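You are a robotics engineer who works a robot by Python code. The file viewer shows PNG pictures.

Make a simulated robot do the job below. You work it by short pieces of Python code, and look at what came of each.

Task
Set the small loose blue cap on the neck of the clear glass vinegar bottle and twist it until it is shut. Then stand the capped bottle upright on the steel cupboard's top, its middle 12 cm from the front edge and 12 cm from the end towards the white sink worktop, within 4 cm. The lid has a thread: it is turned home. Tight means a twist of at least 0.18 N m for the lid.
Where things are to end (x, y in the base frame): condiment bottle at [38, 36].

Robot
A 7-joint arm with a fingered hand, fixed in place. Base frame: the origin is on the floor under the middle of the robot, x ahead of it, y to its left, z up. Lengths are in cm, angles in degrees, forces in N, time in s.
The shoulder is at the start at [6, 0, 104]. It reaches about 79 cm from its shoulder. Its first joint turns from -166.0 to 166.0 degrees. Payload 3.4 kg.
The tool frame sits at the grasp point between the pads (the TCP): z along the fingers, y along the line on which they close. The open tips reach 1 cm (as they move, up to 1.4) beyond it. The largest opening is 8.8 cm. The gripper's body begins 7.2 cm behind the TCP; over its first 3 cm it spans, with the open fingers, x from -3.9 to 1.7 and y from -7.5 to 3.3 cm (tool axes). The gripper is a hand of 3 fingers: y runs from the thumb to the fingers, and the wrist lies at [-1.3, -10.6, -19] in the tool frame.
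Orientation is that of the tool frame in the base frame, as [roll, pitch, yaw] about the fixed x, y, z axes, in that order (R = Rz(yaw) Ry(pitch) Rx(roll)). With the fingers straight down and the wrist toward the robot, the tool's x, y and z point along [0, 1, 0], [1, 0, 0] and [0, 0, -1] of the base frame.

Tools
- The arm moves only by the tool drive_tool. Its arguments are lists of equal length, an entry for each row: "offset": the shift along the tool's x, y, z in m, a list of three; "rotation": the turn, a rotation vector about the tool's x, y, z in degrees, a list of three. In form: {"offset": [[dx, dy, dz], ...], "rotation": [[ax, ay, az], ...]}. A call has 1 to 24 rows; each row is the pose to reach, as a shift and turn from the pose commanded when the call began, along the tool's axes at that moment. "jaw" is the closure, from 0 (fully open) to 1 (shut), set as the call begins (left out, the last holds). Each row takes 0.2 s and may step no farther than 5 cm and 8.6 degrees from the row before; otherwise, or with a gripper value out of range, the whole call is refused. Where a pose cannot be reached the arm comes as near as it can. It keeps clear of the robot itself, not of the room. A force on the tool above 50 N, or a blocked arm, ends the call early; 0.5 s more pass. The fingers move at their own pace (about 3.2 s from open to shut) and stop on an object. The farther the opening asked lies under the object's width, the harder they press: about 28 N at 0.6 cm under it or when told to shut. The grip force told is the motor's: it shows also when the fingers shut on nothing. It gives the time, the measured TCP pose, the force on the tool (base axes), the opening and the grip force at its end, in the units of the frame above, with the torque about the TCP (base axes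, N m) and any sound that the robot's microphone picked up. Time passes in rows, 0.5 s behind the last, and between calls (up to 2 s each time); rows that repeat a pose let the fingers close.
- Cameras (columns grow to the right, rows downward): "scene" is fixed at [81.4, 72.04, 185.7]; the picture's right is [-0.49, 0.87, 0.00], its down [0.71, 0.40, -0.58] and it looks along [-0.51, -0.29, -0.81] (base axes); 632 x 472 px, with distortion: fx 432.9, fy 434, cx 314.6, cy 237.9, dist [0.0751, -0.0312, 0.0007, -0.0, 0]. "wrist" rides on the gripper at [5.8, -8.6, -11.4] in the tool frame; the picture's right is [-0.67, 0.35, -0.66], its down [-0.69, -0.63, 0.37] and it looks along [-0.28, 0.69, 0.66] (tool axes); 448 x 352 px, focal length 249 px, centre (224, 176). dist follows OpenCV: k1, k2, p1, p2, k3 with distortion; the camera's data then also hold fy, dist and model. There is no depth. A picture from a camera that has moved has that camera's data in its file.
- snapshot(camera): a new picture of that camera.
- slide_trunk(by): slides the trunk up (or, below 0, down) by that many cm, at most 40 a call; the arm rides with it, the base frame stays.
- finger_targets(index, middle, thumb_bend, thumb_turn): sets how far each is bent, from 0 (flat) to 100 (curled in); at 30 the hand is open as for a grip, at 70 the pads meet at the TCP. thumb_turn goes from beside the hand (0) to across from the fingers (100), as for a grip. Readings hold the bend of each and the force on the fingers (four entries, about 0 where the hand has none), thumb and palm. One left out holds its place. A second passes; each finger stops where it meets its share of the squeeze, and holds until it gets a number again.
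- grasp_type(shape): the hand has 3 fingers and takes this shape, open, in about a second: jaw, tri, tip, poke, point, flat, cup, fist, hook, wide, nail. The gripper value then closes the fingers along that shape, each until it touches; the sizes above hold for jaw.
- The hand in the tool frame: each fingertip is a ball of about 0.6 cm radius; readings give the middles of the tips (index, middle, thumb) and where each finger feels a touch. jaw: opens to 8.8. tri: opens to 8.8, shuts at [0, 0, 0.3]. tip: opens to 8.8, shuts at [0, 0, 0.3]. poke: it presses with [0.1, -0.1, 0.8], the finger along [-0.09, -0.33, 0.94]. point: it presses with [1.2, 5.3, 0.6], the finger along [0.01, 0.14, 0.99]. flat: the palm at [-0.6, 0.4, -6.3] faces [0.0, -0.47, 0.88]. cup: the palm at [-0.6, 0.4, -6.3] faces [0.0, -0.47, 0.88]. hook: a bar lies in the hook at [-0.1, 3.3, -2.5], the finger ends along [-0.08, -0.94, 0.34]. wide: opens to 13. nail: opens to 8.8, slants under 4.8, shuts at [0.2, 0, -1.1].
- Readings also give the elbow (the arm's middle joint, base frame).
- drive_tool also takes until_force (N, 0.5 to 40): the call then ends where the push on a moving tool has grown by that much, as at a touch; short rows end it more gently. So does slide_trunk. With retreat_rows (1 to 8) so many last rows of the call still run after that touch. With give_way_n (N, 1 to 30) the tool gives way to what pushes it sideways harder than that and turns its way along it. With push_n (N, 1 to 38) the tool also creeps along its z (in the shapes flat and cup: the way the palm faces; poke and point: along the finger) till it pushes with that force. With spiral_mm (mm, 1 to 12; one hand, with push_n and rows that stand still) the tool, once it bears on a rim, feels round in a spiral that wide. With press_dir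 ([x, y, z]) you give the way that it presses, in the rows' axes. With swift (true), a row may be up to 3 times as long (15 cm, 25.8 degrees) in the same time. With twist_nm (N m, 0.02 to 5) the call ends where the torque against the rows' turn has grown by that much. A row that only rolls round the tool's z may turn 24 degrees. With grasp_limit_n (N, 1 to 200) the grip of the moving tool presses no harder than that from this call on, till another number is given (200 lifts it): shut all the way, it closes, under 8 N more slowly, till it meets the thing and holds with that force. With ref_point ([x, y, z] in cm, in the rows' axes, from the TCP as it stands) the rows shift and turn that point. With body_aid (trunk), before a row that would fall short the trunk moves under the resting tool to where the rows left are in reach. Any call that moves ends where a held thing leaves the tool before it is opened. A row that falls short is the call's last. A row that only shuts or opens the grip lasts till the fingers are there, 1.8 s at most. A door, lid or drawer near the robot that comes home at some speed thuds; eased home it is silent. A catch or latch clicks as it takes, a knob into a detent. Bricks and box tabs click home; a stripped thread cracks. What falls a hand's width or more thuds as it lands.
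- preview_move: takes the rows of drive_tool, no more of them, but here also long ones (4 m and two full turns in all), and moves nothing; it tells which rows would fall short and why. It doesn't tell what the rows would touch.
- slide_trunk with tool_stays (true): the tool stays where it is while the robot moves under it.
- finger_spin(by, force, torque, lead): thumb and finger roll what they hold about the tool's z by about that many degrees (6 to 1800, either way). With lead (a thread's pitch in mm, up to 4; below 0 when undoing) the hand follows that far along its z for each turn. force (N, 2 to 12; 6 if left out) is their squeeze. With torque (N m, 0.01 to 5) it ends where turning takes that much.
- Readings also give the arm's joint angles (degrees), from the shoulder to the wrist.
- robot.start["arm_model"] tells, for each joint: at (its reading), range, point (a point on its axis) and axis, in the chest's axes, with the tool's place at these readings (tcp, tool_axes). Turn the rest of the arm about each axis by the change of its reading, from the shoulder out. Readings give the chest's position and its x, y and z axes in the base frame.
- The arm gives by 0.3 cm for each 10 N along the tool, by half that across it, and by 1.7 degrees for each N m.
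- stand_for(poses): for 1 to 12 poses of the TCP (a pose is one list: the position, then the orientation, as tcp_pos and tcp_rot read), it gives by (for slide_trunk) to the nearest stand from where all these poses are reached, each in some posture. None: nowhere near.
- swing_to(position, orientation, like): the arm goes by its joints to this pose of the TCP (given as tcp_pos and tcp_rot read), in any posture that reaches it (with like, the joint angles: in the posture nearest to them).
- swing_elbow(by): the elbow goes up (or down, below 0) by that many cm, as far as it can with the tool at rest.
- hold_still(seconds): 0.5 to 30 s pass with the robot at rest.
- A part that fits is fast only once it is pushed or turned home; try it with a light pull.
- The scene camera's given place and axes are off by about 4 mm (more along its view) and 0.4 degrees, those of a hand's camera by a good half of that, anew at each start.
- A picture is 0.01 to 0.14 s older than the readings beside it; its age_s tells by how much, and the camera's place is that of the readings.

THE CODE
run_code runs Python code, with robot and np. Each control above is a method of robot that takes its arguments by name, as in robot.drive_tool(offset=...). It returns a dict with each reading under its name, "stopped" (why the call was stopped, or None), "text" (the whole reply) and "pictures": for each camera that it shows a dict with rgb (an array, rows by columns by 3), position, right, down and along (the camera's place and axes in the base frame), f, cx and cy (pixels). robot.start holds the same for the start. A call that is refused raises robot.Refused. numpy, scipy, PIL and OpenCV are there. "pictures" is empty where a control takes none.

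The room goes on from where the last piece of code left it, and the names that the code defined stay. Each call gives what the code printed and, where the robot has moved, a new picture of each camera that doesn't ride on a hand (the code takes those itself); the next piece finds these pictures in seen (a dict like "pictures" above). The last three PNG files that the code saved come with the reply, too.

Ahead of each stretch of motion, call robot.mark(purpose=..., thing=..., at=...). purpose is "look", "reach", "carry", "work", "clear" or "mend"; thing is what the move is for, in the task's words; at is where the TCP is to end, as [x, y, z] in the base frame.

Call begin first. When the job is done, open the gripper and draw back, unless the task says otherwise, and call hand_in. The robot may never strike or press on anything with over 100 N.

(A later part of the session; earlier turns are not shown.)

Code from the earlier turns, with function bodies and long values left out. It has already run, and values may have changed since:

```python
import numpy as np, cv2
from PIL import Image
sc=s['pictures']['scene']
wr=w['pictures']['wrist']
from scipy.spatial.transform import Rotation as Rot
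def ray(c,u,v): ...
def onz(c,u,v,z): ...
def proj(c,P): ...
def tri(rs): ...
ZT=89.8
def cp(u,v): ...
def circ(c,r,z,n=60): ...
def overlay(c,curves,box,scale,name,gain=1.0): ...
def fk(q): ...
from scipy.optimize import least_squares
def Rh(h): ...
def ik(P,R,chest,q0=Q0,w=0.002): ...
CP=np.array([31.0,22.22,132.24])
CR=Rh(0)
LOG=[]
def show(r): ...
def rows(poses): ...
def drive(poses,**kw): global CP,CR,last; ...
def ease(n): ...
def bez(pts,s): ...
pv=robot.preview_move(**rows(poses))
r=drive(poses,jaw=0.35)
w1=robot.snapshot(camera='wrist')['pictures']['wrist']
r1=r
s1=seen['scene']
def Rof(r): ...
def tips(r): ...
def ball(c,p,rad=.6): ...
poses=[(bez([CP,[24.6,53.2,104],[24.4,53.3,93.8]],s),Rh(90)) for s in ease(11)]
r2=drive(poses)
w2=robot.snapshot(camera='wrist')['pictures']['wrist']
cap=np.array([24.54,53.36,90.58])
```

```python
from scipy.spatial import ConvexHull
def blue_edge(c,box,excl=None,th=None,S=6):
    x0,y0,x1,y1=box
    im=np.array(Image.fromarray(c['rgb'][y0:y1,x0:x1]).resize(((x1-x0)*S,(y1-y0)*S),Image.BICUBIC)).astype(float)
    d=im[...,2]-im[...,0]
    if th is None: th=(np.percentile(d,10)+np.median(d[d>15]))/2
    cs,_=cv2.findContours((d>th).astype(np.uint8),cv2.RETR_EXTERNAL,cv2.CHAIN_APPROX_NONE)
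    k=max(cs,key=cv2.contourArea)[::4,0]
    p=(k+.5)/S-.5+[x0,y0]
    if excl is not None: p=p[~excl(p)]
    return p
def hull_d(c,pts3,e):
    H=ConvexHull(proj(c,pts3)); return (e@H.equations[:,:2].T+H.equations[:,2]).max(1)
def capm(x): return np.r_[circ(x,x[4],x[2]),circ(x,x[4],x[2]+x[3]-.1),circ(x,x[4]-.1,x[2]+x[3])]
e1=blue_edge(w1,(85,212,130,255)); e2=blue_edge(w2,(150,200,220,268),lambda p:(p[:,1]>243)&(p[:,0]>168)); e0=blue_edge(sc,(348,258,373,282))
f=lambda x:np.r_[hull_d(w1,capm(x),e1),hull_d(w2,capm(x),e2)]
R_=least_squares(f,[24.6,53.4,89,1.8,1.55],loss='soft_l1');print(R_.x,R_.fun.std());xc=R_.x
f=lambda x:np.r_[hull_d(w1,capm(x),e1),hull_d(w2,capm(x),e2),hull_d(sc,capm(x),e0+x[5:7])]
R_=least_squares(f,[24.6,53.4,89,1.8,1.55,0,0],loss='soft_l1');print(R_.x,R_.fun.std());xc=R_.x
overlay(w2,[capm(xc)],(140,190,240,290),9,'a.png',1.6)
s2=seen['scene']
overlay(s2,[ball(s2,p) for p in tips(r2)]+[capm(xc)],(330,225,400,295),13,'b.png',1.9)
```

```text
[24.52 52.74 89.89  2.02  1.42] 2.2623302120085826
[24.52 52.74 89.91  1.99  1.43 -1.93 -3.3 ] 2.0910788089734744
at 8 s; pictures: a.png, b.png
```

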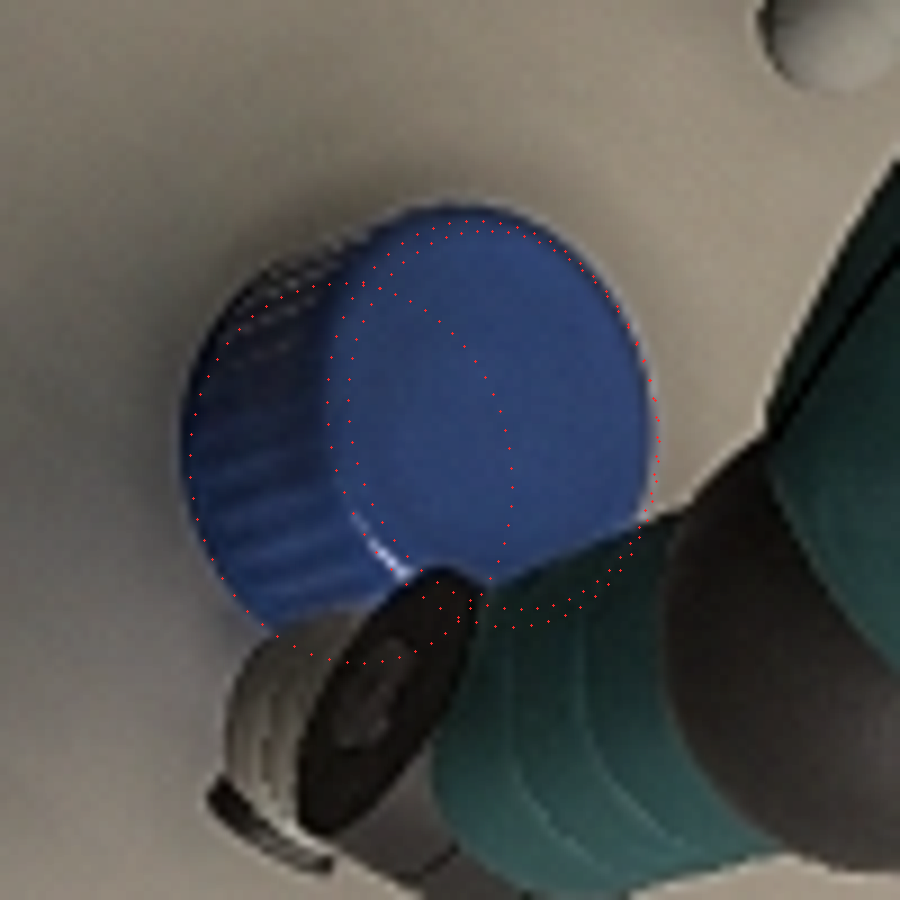

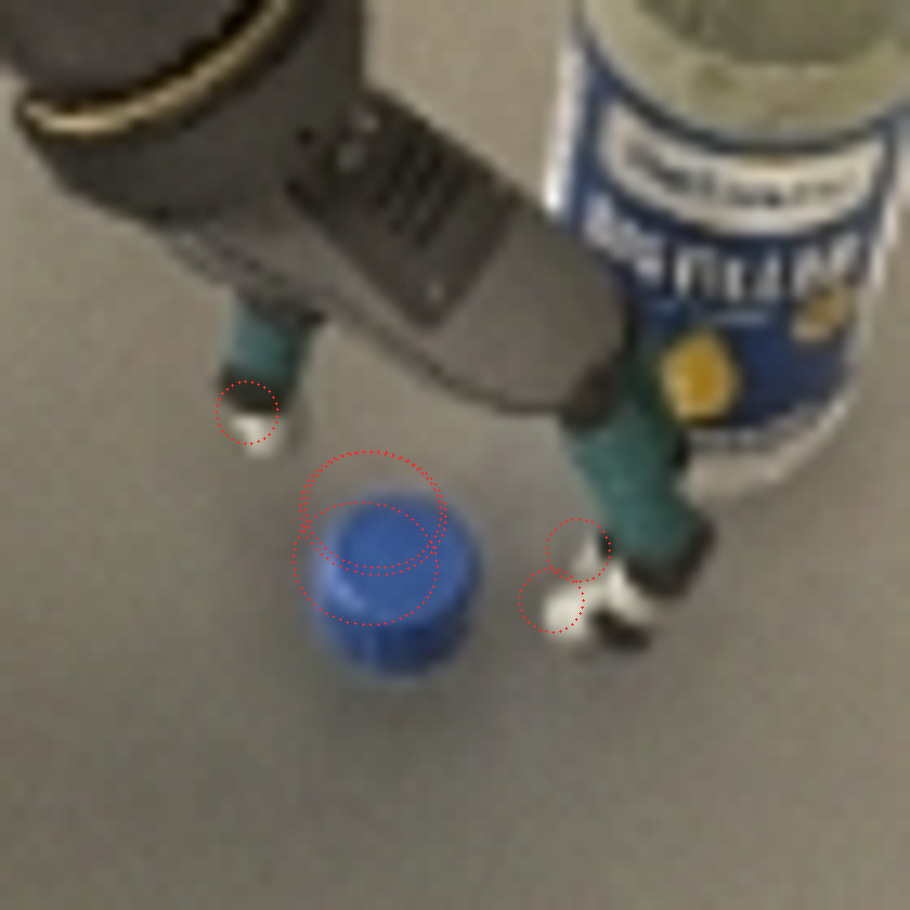

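```python
from scipy.ndimage import map_coordinates, gaussian_filter
def rad_edge(c,ctr,r0,r1,angs,sign=1):
    im=gaussian_filter(c['rgb'][...,0].astype(float),.5);out=[]
    rs=np.arange(r0,r1,.1)
    for a in np.radians(angs):
        v=map_coordinates(im,[ctr[1]+rs*np.sin(a),ctr[0]+rs*np.cos(a)],order=3)
        i=np.argmax(sign*np.gradient(v));out.append([ctr[0]+rs[i]*np.cos(a),ctr[1]+rs[i]*np.sin(a)])
    return np.array(out)
e1=rad_edge(w1,(106,233),7,19,np.arange(0,360,10))
e2=rad_edge(w2,(186,237),17,32,np.arange(135,372,5))
e0=rad_edge(sc,(360.2,269.4),3,10,np.arange(0,360,15))
f=lambda x:np.r_[hull_d(w1,capm(x),e1),hull_d(w2,capm(x),e2),hull_d(sc,capm(x),e0+x[5:7])]
R_=least_squares(f,[24.6,53.4,89,1.8,1.55,0,0],loss='soft_l1',f_scale=.3);print(R_.x,R_.fun.std());xc=R_.x
f=lambda x:np.r_[hull_d(w1,capm(x),e1+x[7:9]),hull_d(w2,capm(x),e2),hull_d(sc,capm(x),e0+x[5:7]),x[7:9]*.3,x[5:7]*.1]
R_=least_squares(f,[24.6,53.4,89,1.8,1.55,0,0,0,0],loss='soft_l1',f_scale=.3);print(R_.x,R_.fun.std())
overlay(w2,[capm(xc)],(140,190,240,290),9,'a.png',1.6)
overlay(w1,[capm(xc)],(80,205,135,260),14,'b.png',1.6)
for w_,r_ in((wr,robot.start),(w1,r1),(w2,r2)): print(Rof(r_).T@(w_['position']-r_['tcp_pos']),w_['position'],w_['along'].round(4).tolist())
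```

```text
[24.39 52.74 90.02  1.88  1.47 -2.42 -4.15] 0.9237383044086509
[24.54 52.95 89.61  1.98  1.49 -2.03 -2.63  1.06 -0.02] 0.900069459124698
[  5.92  -8.61 -11.3 ] [ 22.41  28.18 143.53] [0.6941, -0.2861, -0.6606]
[  5.85  -8.65 -11.47] [ 20.19  40.23 125.38] [0.2884, 0.6927, -0.6611]
[  5.98  -8.63 -11.5 ] [ 18.53  44.78 104.93] [0.2887, 0.6919, -0.6618]
at 8 s; pictures: a.png, b.png
```

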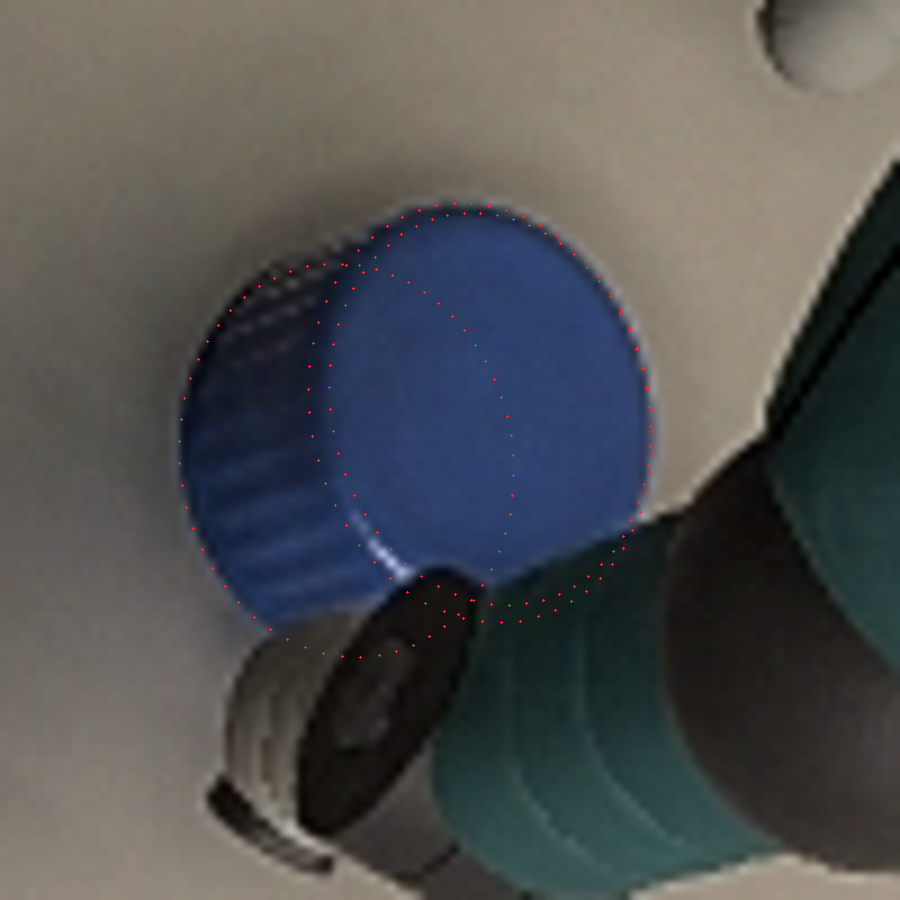

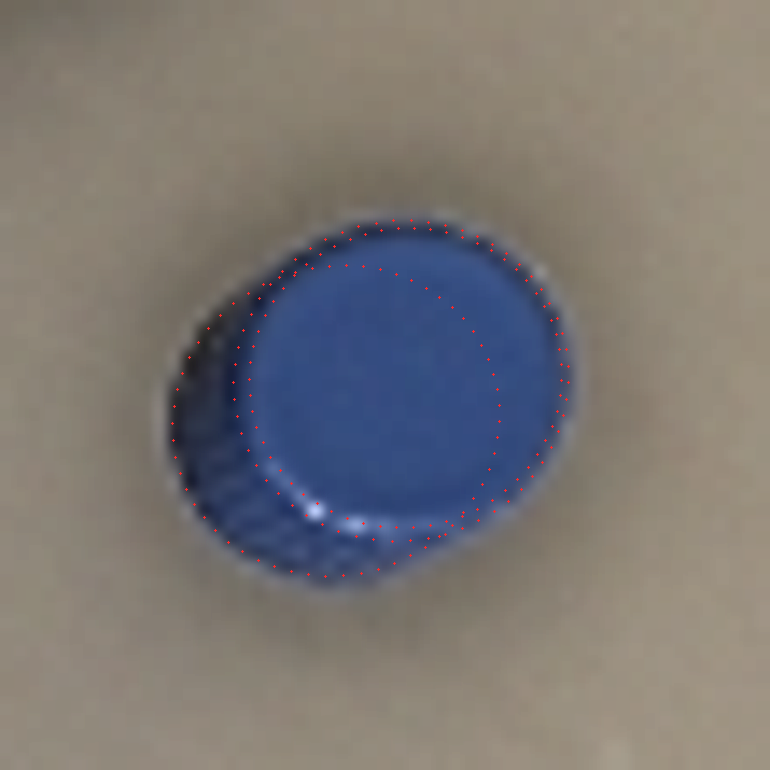

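```python
overlay(w1,[],(30,140,140,215),12,'a.png',1.5)
overlay(wr,[ball(wr,p) for p in tips(robot.start)],(90,130,280,330),6,'b.png',1.5)
overlay(sc,[ball(sc,p) for p in tips(robot.start)],(180,70,250,140),14,'c.png',1.9)
```

```text
at 8 s; pictures: a.png, b.png, c.png
```

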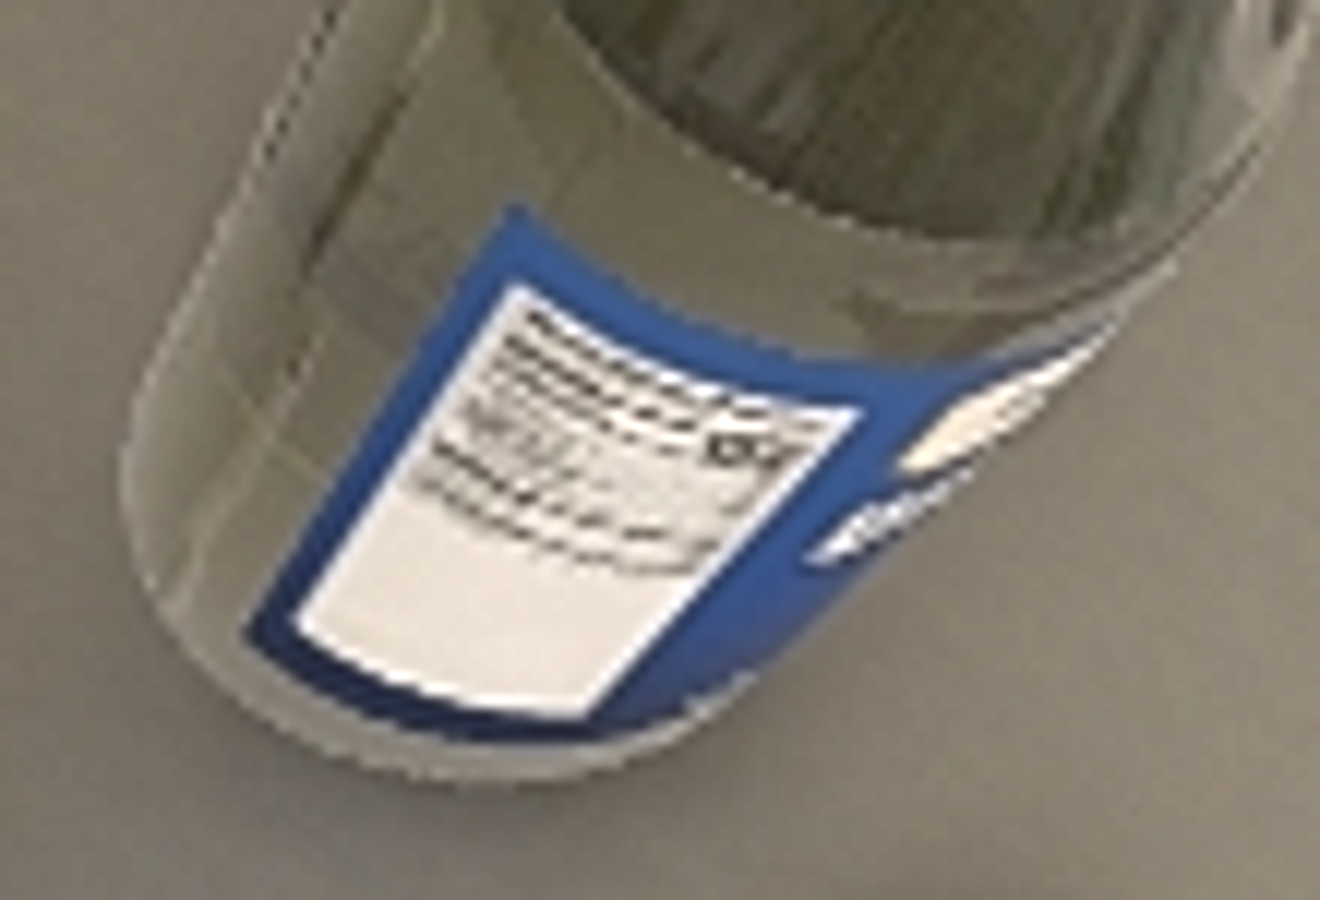

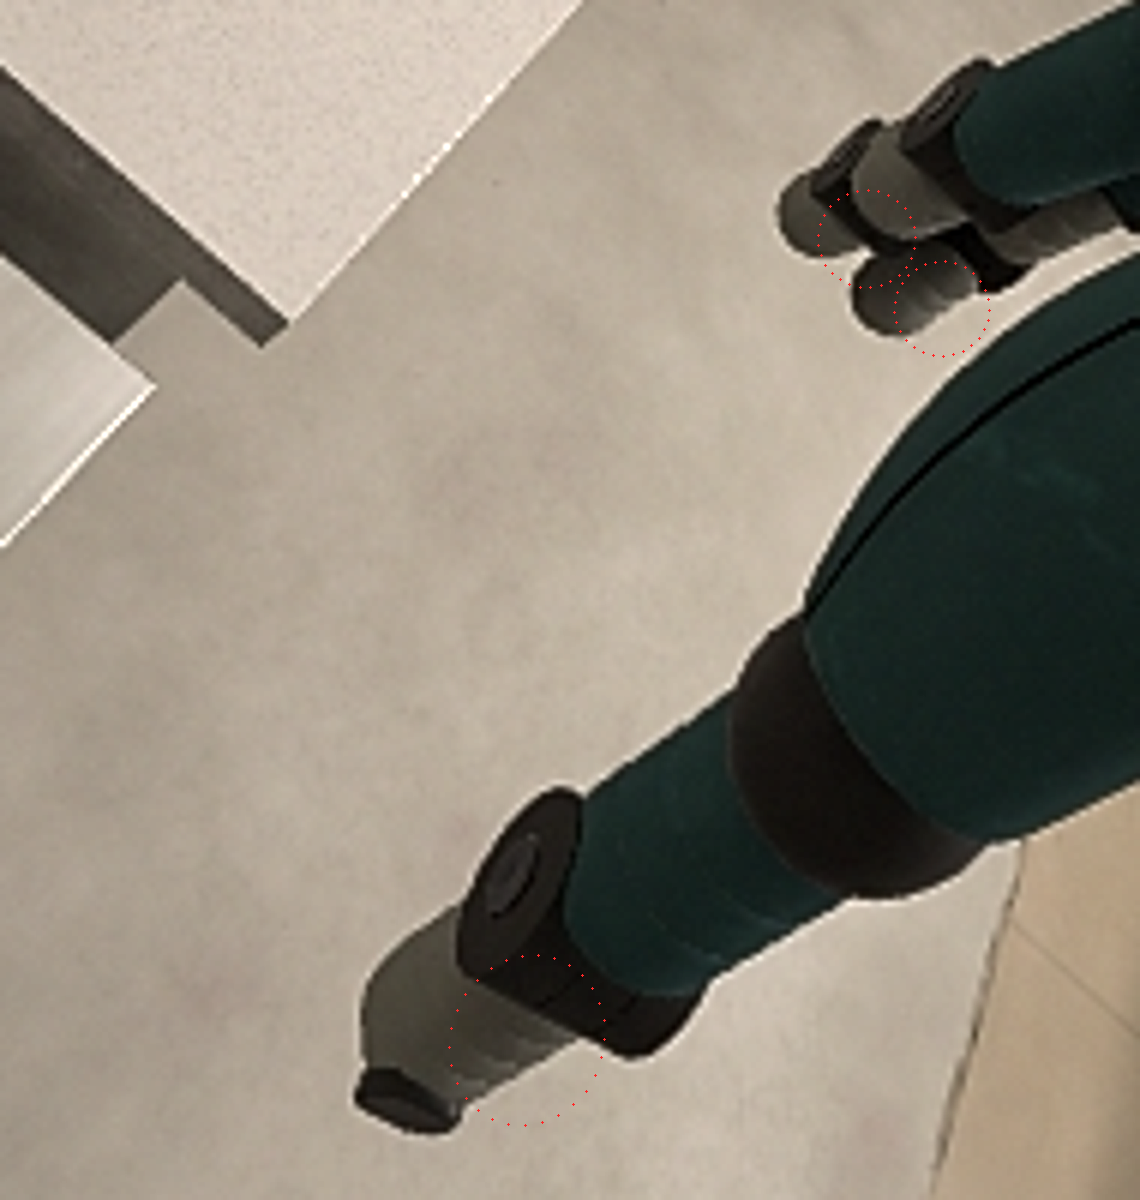

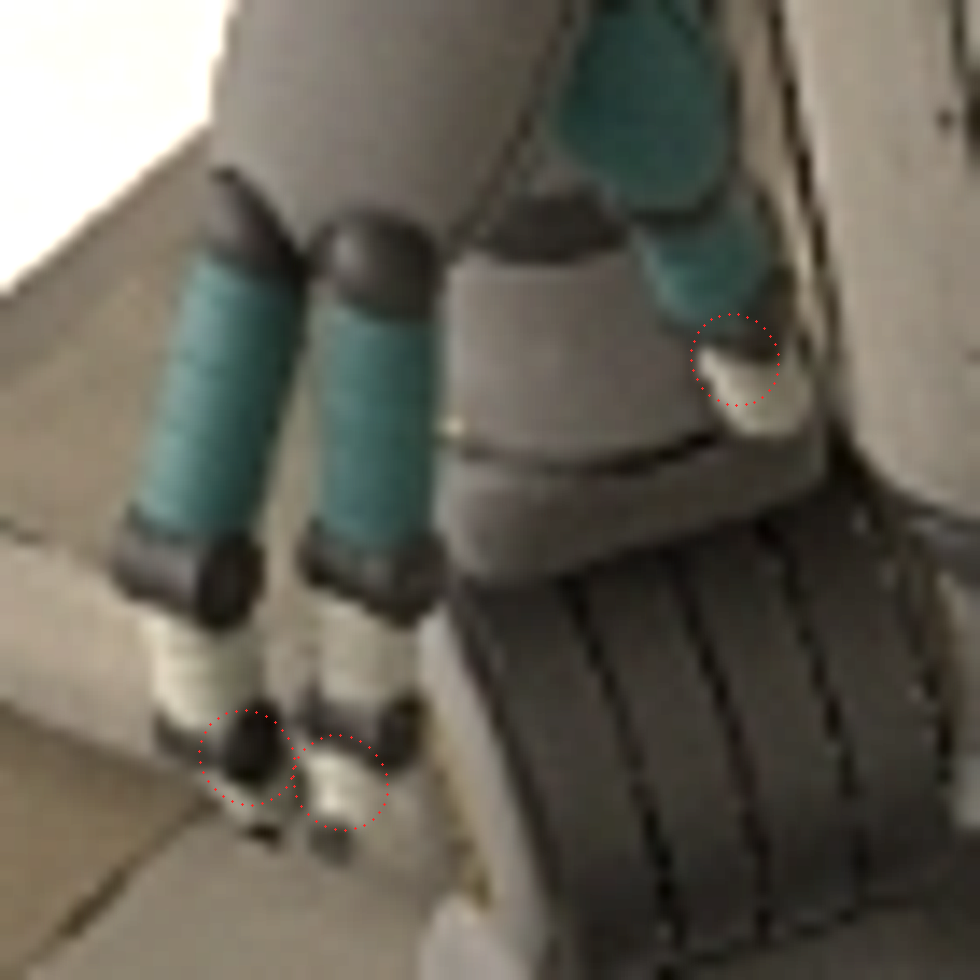

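```python
def px(u,v,x0,y0,s): return np.array([x0+u/s-.5,y0+v/s-.5])
def adj(c,d):
    M=np.stack([c['right'],c['down'],c['along']],1)
    o=dict(c);o['position']=np.array(c['position'])+M@d[:3]
    M2=M@Rot.from_rotvec(d[3:6],degrees=True).as_matrix()
    o['right'],o['down'],o['along']=M2.T;return o
lab1=[px(*p,30,140,12) for p in [(512,283),(866,408),(585,718),(294,624),(240,634)]]
lab2=[px(*p,0,0,3) for p in [(566,30),(757,204),(427,495),(281,431),(246,445)]]
tipw1=[px(848,228,80,140,6),px(935,302,80,140,6)]
tipwr=[px(840,207,90,130,6),px(912,285,90,130,6),px(465,1005,90,130,6)]
tipsc=[px(345,790,180,70,14),px(245,775,180,70,14),px(750,380,180,70,14)]
tips1=[px(482,393,310,170,9),px(460,433,310,170,9),px(210,292,310,170,9)]
tips2=[None,px(565,612,330,225,13),px(255,428,330,225,13)]
ring1=np.array([px(*p,105,40,12) for p in [(270,299),(215,345),(183,410),(183,490),(215,570),(270,645),(345,712),(430,755),(510,768),(590,750),(650,700),(673,645)]])
top1=np.array([px(*p,105,40,12) for p in [(400,175),(450,163),(520,175),(600,215),(680,285),(735,365),(759,440),(750,500)]])
ring0=np.array([px(*p,335,180,10) for p in [(520,200),(530,232),(560,252),(595,257),(635,245),(657,220),(661,195),(532,167)]])
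top0=np.array([px(*p,335,180,10) for p in [(560,118),(580,103),(610,99),(640,110),(660,138)]])
def unpack(x):
    return dict(ds=x[:6],dw=x[6:12],dv=x[12:30].reshape(3,6),cap=x[30:35],b=x[35:37],rb=x[37],lab=x[38:44],ring=x[44:46],top=x[46:48],c1=x[48:50],c2=x[50:53])
def resid(x):
    P=unpack(x);S=adj(sc,P['ds']);W=[adj(w_,P['dw']+d) for w_,d in zip((wr,w1,w2),P['dv'])]
    o=[P['ds']/[.4,.4,.6,.4,.4,.4],P['dw']/[.23,.23,.3,.23,.23,.23],(P['dv']/[.06,.06,.06,.06,.06,.06]).ravel()]
    cm=capm(P['cap'])
    o+=[hull_d(W[1],cm,e1)/.7,hull_d(W[2],cm,e2)/.7,hull_d(S,cm,e0)/1.]
    a0,a1,a2,z0,z1,z2=P['lab'];b=P['b'];rb=P['rb']
    L=np.array([[b[0]+rb*np.cos(a),b[1]+rb*np.sin(a),z] for a,z in((a0,z1),(a1,z1),(a1,z0),(a0,z0),(a2,z2))])
    o+=[(proj(W[1],L)-lab1).ravel()/.4,(proj(W[2],L)-lab2).ravel()/.5]
    rg=np.r_[circ(b,P['ring'][1],P['ring'][0]),circ(b,P['ring'][1],P['ring'][0]-.28)]
    tp=circ(b,P['top'][1],P['top'][0])
    o+=[hull_d(W[1],rg,ring1)/.5,hull_d(W[1],tp,top1)/.6,hull_d(S,rg,ring0)/.6,hull_d(S,tp,top0)/.6]
    body=np.r_[circ(b,rb,91),circ(b,rb,105)]
    o+=[hull_d(W[2],body,np.array([px(*p,0,0,3) for p in[(320,0),(252,160),(203,283),(560,433),(700,322),(860,196)]]))/1.]
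    c1=np.r_[P['c1'],P['cap'][2]]
    o+=[(proj(W[0],c1)[0]-px(157,386,90,130,6))/.5,(proj(S,c1)[0]-px(537,750,0,0,2.5))/1.,(proj(W[0],P['c2'])[0]-px(289,323,90,130,6))/.5,(proj(S,P['c2'])[0]-px(482,777,0,0,2.5))/.7]
    for c,r_,obs,sg in((W[1],r1,tipw1,2),(W[0],robot.start,tipwr,3),(S,robot.start,tipsc,1.2),(S,r1,tips1,1),(S,r2,tips2,1)):
        for t,ob in zip(tips(r_),obs):
            if ob is not None:o.append((proj(c,t)[0]-ob)/sg)
    return np.concatenate(o)
x0=np.r_[np.zeros(30),24.5,53,89.8,1.9,1.5,16.5,56,3.4,-1.6,-.6,-1.8,92,100,91,110.9,1.5,112.6,1.25,50,26,55,23.6,90.3]
B=least_squares(resid,x0,loss='soft_l1',f_scale=1.5);PB=unpack(B.x);sd=unpack(np.sqrt(np.diag(np.linalg.inv(B.jac.T@B.jac))))
for k in PB:print(k,PB[k],sd[k] if k!='dv' else '')
print(B.fun[-40:])
```

```text
ds [ 0.22 -0.01  0.48  0.13 -0.35  0.2 ] [0.36 0.32 0.3  0.19 0.2  0.19]
dw [ 0.25  0.21  0.31 -0.06  0.19 -0.13] [0.09 0.09 0.12 0.18 0.13 0.17]
dv [[ 0.01  0.05 -0.01 -0.02 -0.01 -0.01]
 [ 0.01 -0.04 -0.01  0.01  0.01  0.01]
 [-0.01  0.01  0.03  0.01  0.01 -0.01]] 
cap [24.94 53.1  89.58  2.02  1.46] [0.08 0.1  0.16 0.08 0.02]
b [17.09 55.68] [0.09 0.1 ]
rb 3.330386694496944 0.033557740717310804
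lab [ -1.57  -0.76  -1.67  92.84 101.21  91.73] [0.01 0.01 0.01 0.15 0.11 0.16]
ring [111.38   1.58] [0.11 0.02]
top [113.     1.28] [0.11 0.04]
c1 [50.05 25.1 ] [0.19 0.17]
c2 [54.98 23.17 90.95] [0.18 0.17 0.33]
[ 0.01  0.26 -0.55 -0.12 -0.06  0.23 -0.56  0.28 -1.35  0.77  0.19  0.04
  0.28  0.07 -0.13  0.88 -0.68  0.69  0.06  0.46  0.33  0.11  0.81  0.97
  0.26  0.41  0.64 -0.17 -0.29 -0.52  0.98  0.07  0.87 -0.25  1.41 -0.08
  1.08  0.12  1.34 -0.2 ]
at 8 s; pictures: none, as the robot has not moved
```

```python
poses=[(bez([CP,[24.65,53.0,93],[24.65,53.0,91.55]],s),Rh(90)) for s in ease(5)]
r=drive(poses,until_force=4)
if not r['stopped']:
    r3=drive([(CP,CR)],jaw=1.0,grasp_limit_n=14)
w3=robot.snapshot(camera='wrist')['pictures']['wrist']
W3=adj(w3,PB['dw'])
overlay(W3,[capm(PB['cap'])]+[ball(W3,p) for p in tips(last)],(140,160,280,300),8,'a.png',1.6)
s3=robot.snapshot(camera='scene')['pictures']['scene']
overlay(s3,[],(330,225,400,295),13,'b.png',1.9)
```

```text
time: 9.3
tcp_pos: [24.95, 52.78, 91.41]
tcp_rot: [-180.0, 0.1, 179.9]
contact_force: [-0.1, 0.2, 0.1]
moment: [-0.03, -0.02, -0.02]
gripper_width: 5.76
grasp_force: 0.0
shape: jaw
bend: [44.0, 44.0, 45.0, 99.0]
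finger forces: [0.1, 0.0, 0.0, 0.0, 0.0, 0.1]
fingertips: [[0.46, 3.42, 0.38], [-0.87, 3.46, 0.3], [0.03, -3.52, 0.21]]
joint angles: [-52.8, 37.2, 16.3, 83.9, 13.2, 27.2, -37.0]
elbow: [16.4, 15.04, 122.78]
joints allow a turn about the tool's z of: [110.0, -60.0]
trunk travel left (down, up): [-51.3, 7.7]
chest position: [-0.07, 0.21, 104.06]
chest axes: [[1.0, 0.0, 0.0005], [0.0, 1.0, -0.0014], [-0.0005, 0.0014, 1.0]]
time: 11.6
tcp_pos: [24.94, 52.82, 91.43]
tcp_rot: [-180.0, 0.2, 179.9]
contact_force: [0.6, -0.2, -0.2]
mean force: [-0.07, -0.07, 0.31]
moment: [-0.03, -0.01, 0.0]
gripper_width: 2.25
grasp_force: 14.3
shape: jaw
bend: [60.0, 60.0, 58.0, 100.0]
finger forces: [7.6, 6.0, 0.1, 0.0, 13.2, 0.0]
fingertips: [[0.54, 1.69, 0.3], [-1.01, 1.69, 0.5], [-0.04, -1.99, 0.29]]
touch: [[0.36, 1.43, 0.28], [-0.82, 1.3, 0.39], [-0.07, -1.57, 0.26]]
joint angles: [-52.8, 37.2, 16.3, 83.8, 13.1, 27.2, -36.9]
elbow: [16.4, 15.04, 122.78]
joints allow a turn about the tool's z of: [110.0, -60.0]
trunk travel left (down, up): [-51.3, 7.7]
chest position: [-0.07, 0.21, 104.06]
chest axes: [[1.0, 0.0, 0.0005], [0.0, 1.0, -0.0014], [-0.0005, 0.0014, 1.0]]
at 12 s; pictures: scene, a.png, b.png
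```

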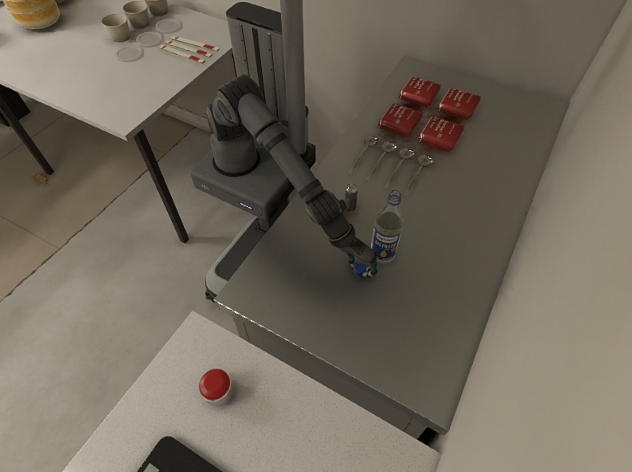

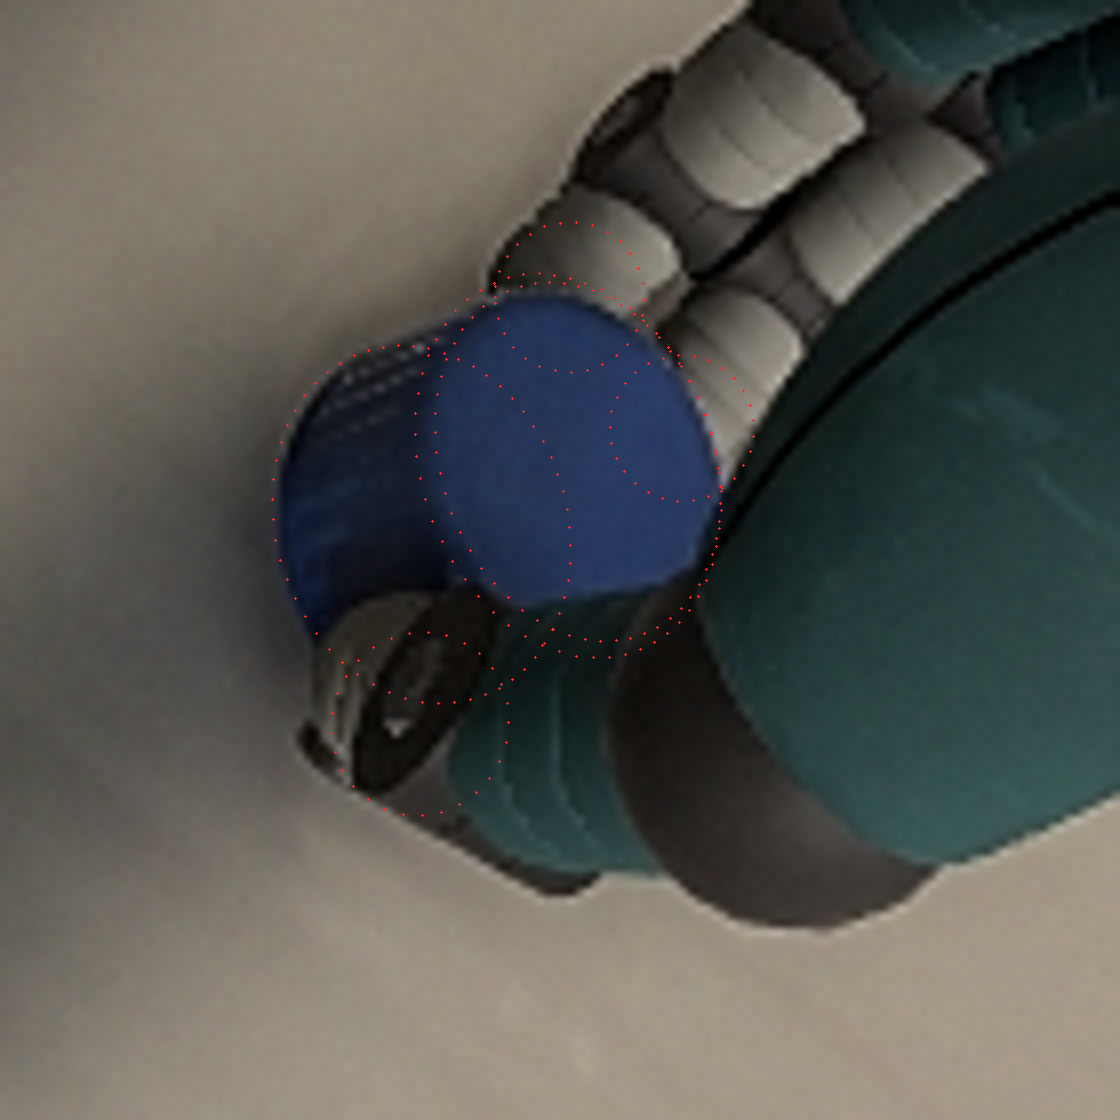

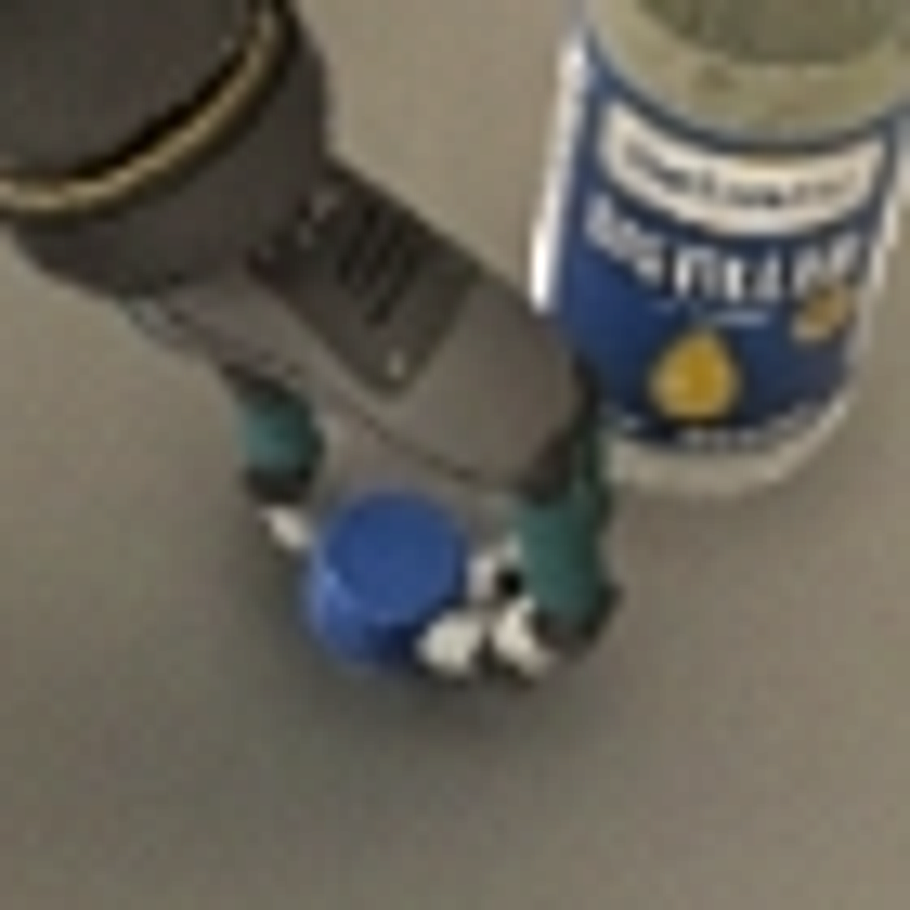

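```python
robot.mark(purpose='carry',thing='small loose blue cap',at=[17.1,55.7,114.0])
r=robot.slide_trunk(by=7.2);print(r['text']);last=r
CP=CP+[0,0,7.2]
def path_to_neck(h):
    return [(bez([CP,[26,53,112],[26,53.3,119.5],[19,55.2,118],[17.0,55.7,116.0]],s),Rh(90+(h-90)*s**2)) for s in ease(14)]
for h in (110,120,125):
    print(h,robot.preview_move(**rows(path_to_neck(h)))['text'])
pp=path_to_neck(120)+[([17,55.7,113],Rh(h)) for h in (120,100,80,60,45,35,30,25,20,15)]
print(robot.preview_move(**rows(pp))['text'])
w4=robot.snapshot(camera='wrist')['pictures']['wrist'];r4=r
overlay(w4,[],(140,160,280,300),8,'a.png',1.6)
```

```text
time: 13.0
tcp_pos: [24.77, 52.81, 98.47]
tcp_rot: [-179.9, 0.1, 179.9]
contact_force: [0.0, 0.3, 0.1]
moment: [0.01, -0.03, 0.04]
gripper_width: 2.26
grasp_force: 14.0
shape: jaw
bend: [60.0, 60.0, 58.0, 100.0]
finger forces: [7.9, 6.3, 0.0, 0.0, 13.4, 0.0]
fingertips: [[0.54, 1.69, 0.3], [-0.82, 1.74, 0.24], [-0.04, -1.99, 0.29]]
touch: [[0.46, 1.37, 0.25], [-0.81, 1.34, 0.27], [0.07, -1.67, 0.23]]
joint angles: [-53.0, 37.1, 15.9, 84.1, 13.7, 27.0, -37.3]
elbow: [16.38, 15.28, 129.88]
trunk travel left (down, up): [-58.5, 0.5]
chest position: [-0.11, 0.12, 111.27]
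chest axes: [[1.0, 0.0, 0.0005], [0.0, 1.0, -0.0014], [-0.0005, 0.0014, 1.0]]
110 every row is in reach
fingertips at the last pose, as now bent (base frame): [[16.1, 57.0, 115.5], [17.4, 57.5, 115.5], [17.8, 53.7, 115.5]]
120 every row is in reach
fingertips at the last pose, as now bent (base frame): [[15.9, 56.8, 115.5], [17.1, 57.5, 115.5], [18.2, 53.9, 115.5]]
125 every row is in reach
fingertips at the last pose, as now bent (base frame): [[15.8, 56.7, 115.5], [16.9, 57.5, 115.5], [18.3, 54.0, 115.5]]
every row is in reach
fingertips at the last pose, as now bent (base frame): [[18.7, 56.5, 112.5], [19.0, 55.2, 112.5], [15.2, 55.1, 112.5]]
at 13 s; pictures: scene, a.png
```

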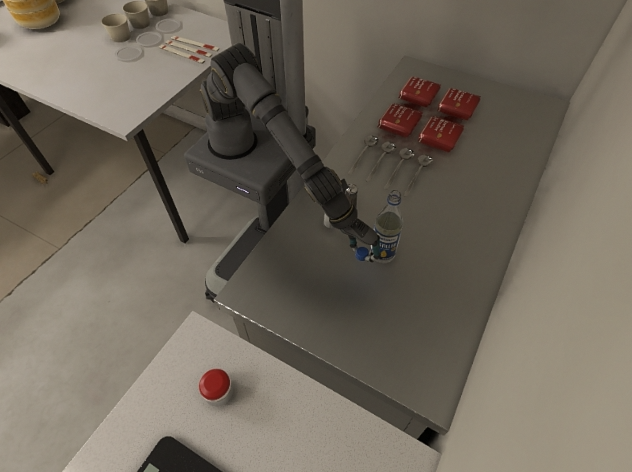

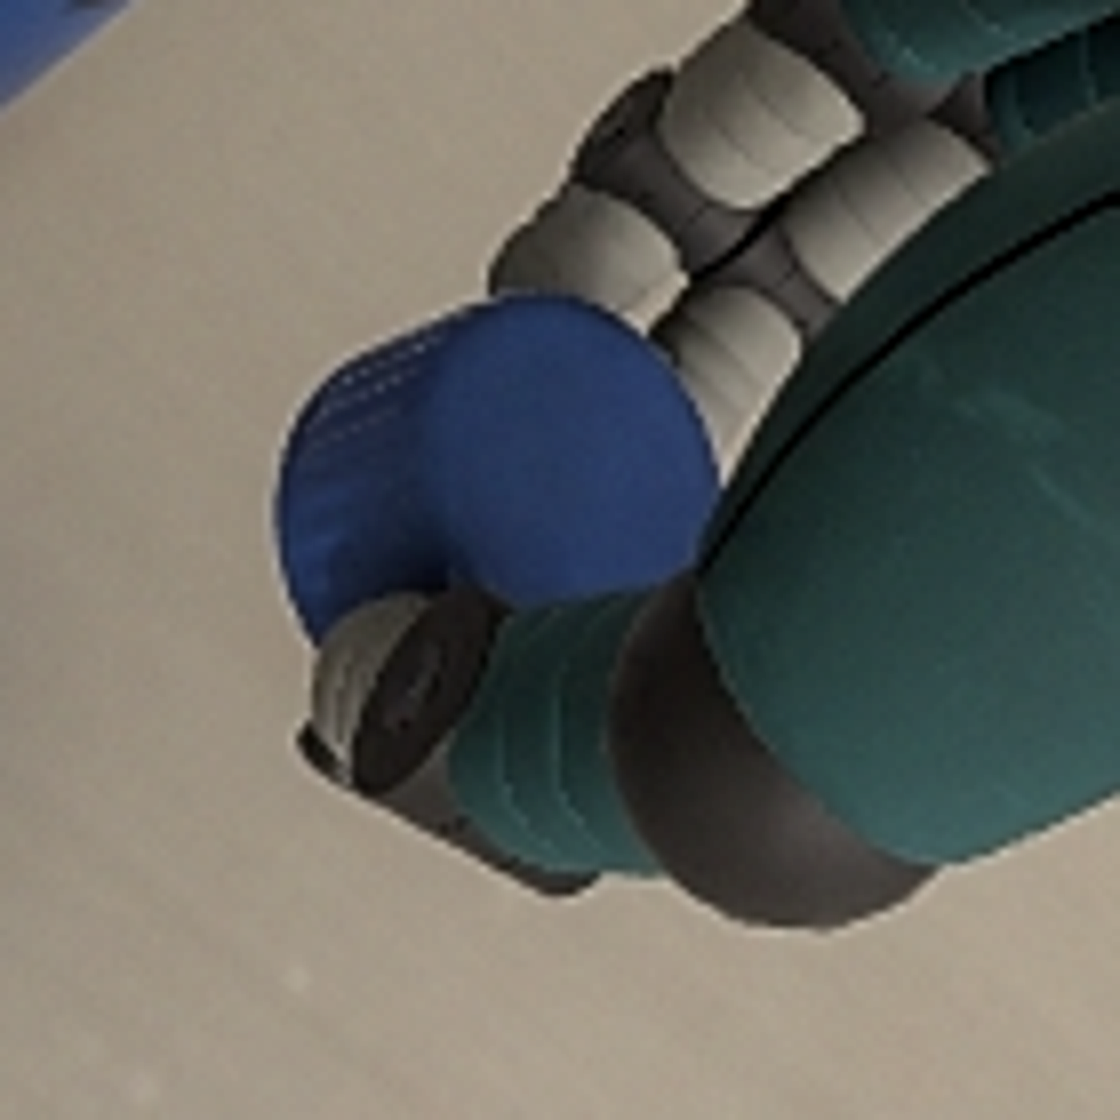

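```python
poses=[(bez([CP,[26,53,112],[26,53.3,119.5],[19,55.2,118.5],[16.9,55.75,116.1]],s),Rh(90+30*s**2)) for s in ease(15)]
for p,R in poses: print(p,round(np.hypot(p[0]-17.1,p[1]-55.7),1))
r5=drive(poses)
w5=robot.snapshot(camera='wrist')['pictures']['wrist'];s5=robot.snapshot(camera='scene')['pictures']['scene']
W5=adj(w5,PB['dw']);b=PB['b']
overlay(W5,[circ(b,1.58,111.38),circ(b,1.28,113),circ(b,3.33,91.7)],(60,150,280,320),6,'a.png',1.6)
overlay(s5,[],(360,150,430,220),13,'b.png',1.9)
```

```text
[24.71 53.   99.32] 8.1
[ 24.87  53.   100.98] 8.2
[ 25.07  53.02 103.49] 8.4
[ 25.23  53.07 106.53] 8.5
[ 25.21  53.18 109.71] 8.5
[ 24.87  53.37 112.63] 8.1
[ 24.12  53.66 114.97] 7.3
[ 22.99  54.03 116.56] 6.1
[ 21.6   54.45 117.38] 4.7
[ 20.16  54.86 117.57] 3.2
[ 18.89  55.21 117.34] 1.9
[ 17.93  55.48 116.92] 0.9
[ 17.31  55.64 116.5 ] 0.2
[ 17.    55.73 116.2 ] 0.1
[ 16.9   55.75 116.1 ] 0.2
time: 16.4
tcp_pos: [17.0, 55.53, 115.92]
tcp_rot: [-179.9, 0.0, -150.1]
contact_force: [-0.3, -0.4, 0.1]
moment: [0.01, -0.04, 0.03]
gripper_width: 2.25
grasp_force: 14.3
shape: jaw
bend: [60.0, 60.0, 58.0, 100.0]
finger forces: [7.7, 6.2, 0.1, 0.1, 13.1, 0.0]
fingertips: [[0.54, 1.69, 0.3], [-0.82, 1.74, 0.24], [-0.07, -2.02, 0.21]]
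touch: [[0.36, 1.39, 0.32], [-0.78, 1.33, 0.27], [0.06, -1.56, 0.17]]
joint angles: [-58.8, 41.3, 23.8, 45.4, 11.1, 69.4, -47.9]
elbow: [14.99, 17.51, 128.51]
joints allow a turn about the tool's z of: [110.0, -10.0]
trunk travel left (down, up): [-58.5, 0.5]
chest position: [-0.12, 0.13, 111.26]
chest axes: [[1.0, 0.0, 0.0006], [0.0, 1.0, -0.0015], [-0.0006, 0.0015, 1.0]]
at 16 s; pictures: scene, a.png, b.png
```

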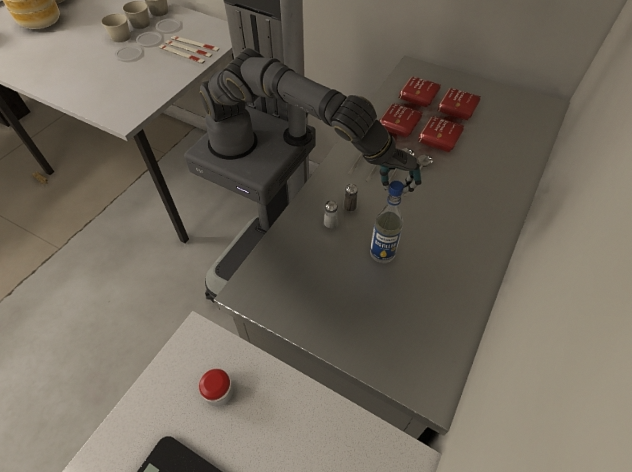

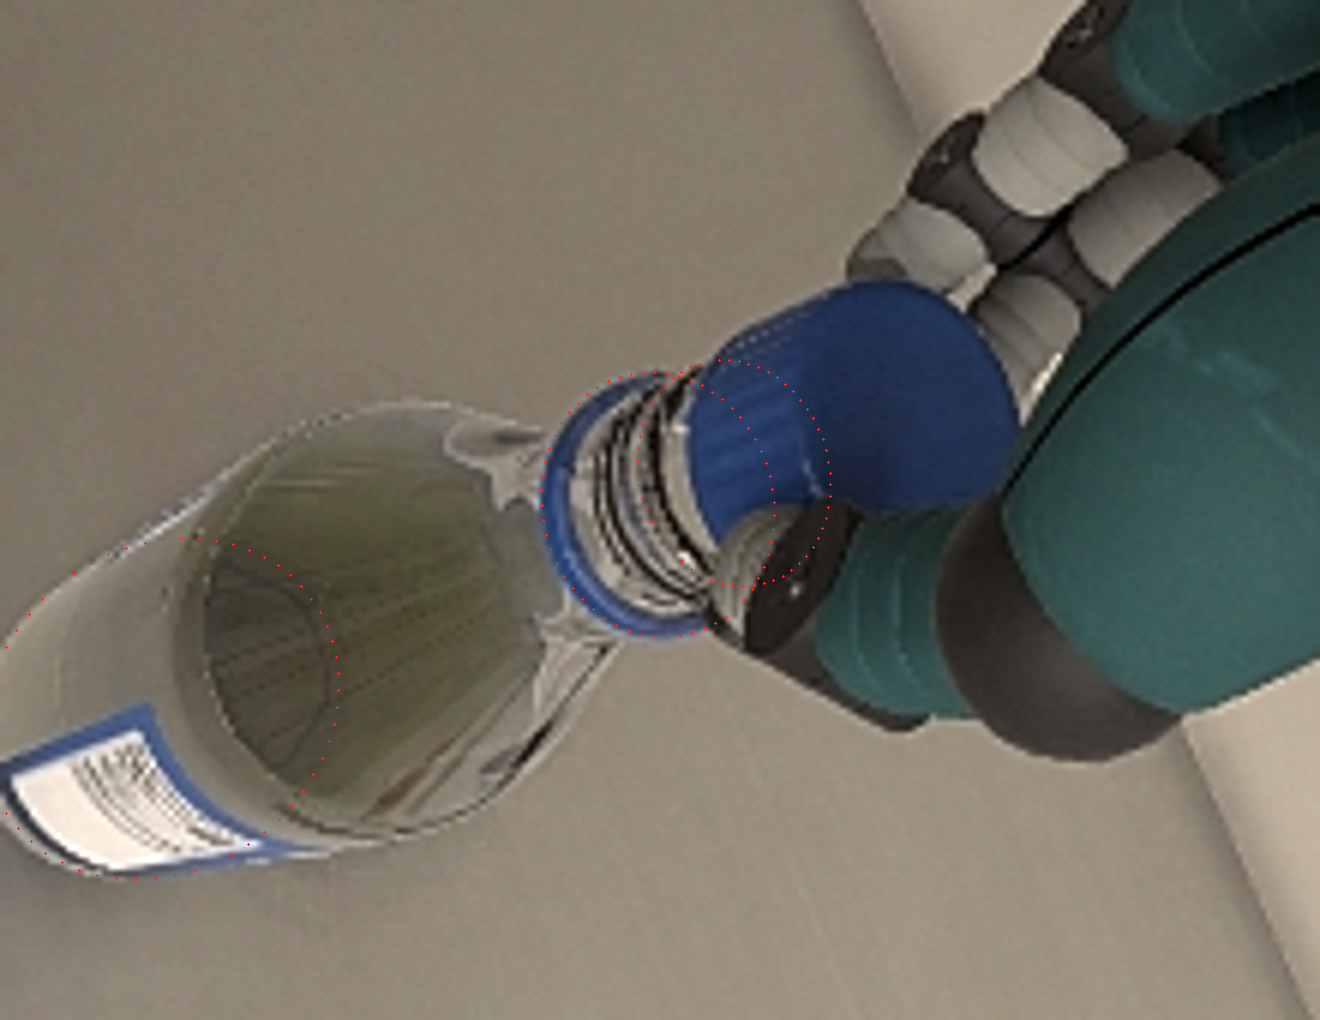

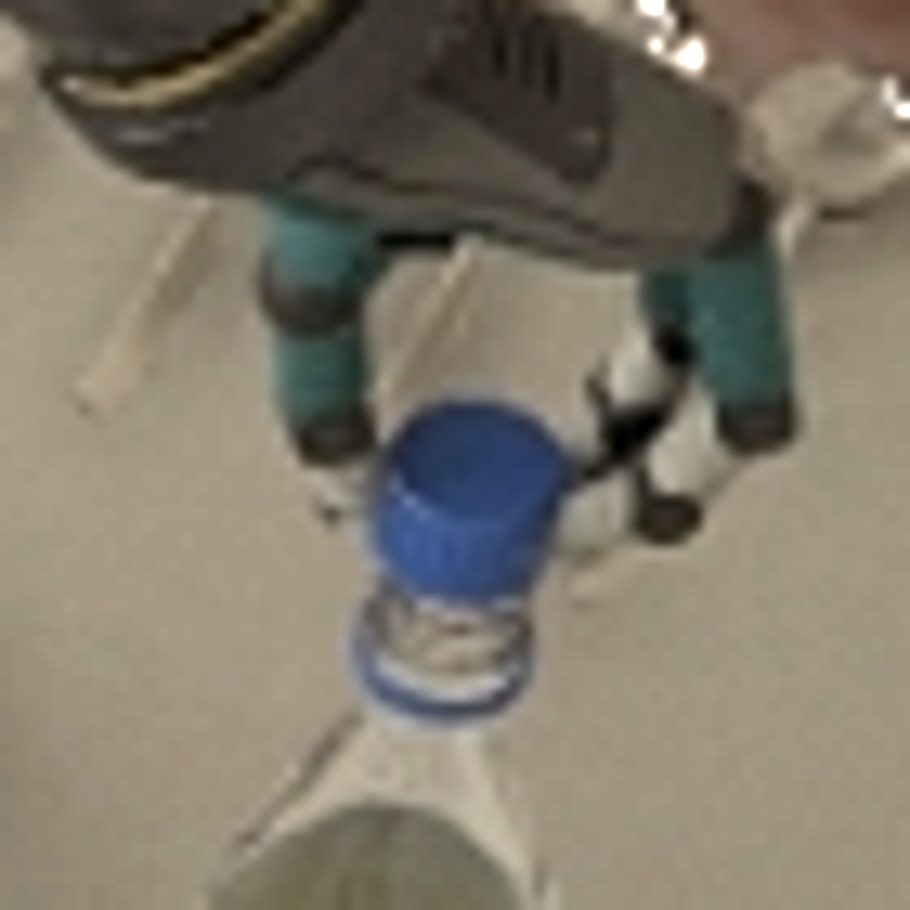

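```python
S5=adj(s5,PB['ds'])
ec5=rad_edge(w5,(203,217),19,33,np.arange(138,358,5))
es5=rad_edge(s5,(395.4,188),5,10,list(range(110,335,15))+[20,35,50,70,90])
er5=rad_edge(w5,(169,233.5),18,25,np.arange(80,275,8))
ers=rad_edge(s5,(393.7,199.3),5.3,9,list(range(0,200,15)))
def capt(x):
    m=capm([0,0,0,x[3],x[4]]); return m@Rot.from_rotvec([x[5],x[6],0],degrees=True).as_matrix().T+x[:3]
f=lambda x:np.r_[hull_d(W5,capt(x),ec5),hull_d(S5,capt(x),es5),(x[3]-2.0)*10,(x[4]-1.46)*10,x[5:7]*.05]
Rc=least_squares(f,[17,55.6,114.2,2,1.46,0,0],loss='soft_l1',f_scale=.3);print('cap',Rc.x,Rc.fun.std())
f=lambda x:np.r_[hull_d(W5,capm(x),ec5),hull_d(S5,capm(x),es5)]
Rc0=least_squares(f,[17,55.6,114.2,2,1.46],loss='soft_l1',f_scale=.3);print('cap level',Rc0.x,Rc0.fun.std())
rg=lambda x:np.r_[circ(x,x[3],x[2]),circ(x,x[3],x[2]-.28)]
f=lambda x:np.r_[hull_d(W5,rg(x),er5),hull_d(S5,rg(x),ers)]
Rr=least_squares(f,[17,55.6,111.4,1.55],loss='soft_l1',f_scale=.3);print('ring',Rr.x,Rr.fun.std())
overlay(W5,[capt(Rc.x),rg(Rr.x)],(140,180,240,270),11,'a.png',1.6)
overlay(S5,[capt(Rc.x),rg(Rr.x)],(375,170,415,215),20,'b.png',1.9)
print(robot.preview_move(offset=[[0,0,0]],rotation=[[0,0,0]])['text'],tips(r5),w5['position']-Rof(r5)@[5.85,-8.62,-11.42])
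```

```text
cap [ 17.23  55.59 114.2    1.94   1.5   -6.42   0.41] 1.9257187028898417
cap level [ 17.25  55.68 114.27   1.81   1.52] 2.0371326709767708
ring [ 17.13  55.72 111.47   1.55] 0.13879663191168148
every row is in reach
fingertips at the last pose, as now bent (base frame): [[15.8, 56.9, 115.6], [17.0, 57.6, 115.6], [18.1, 53.9, 115.7]] [[ 15.69  56.73 115.62]
 [ 16.84  57.45 115.68]
 [ 18.07  53.81 115.71]] [ 17.14  55.61 115.94]
at 16 s; pictures: scene, a.png, b.png
```

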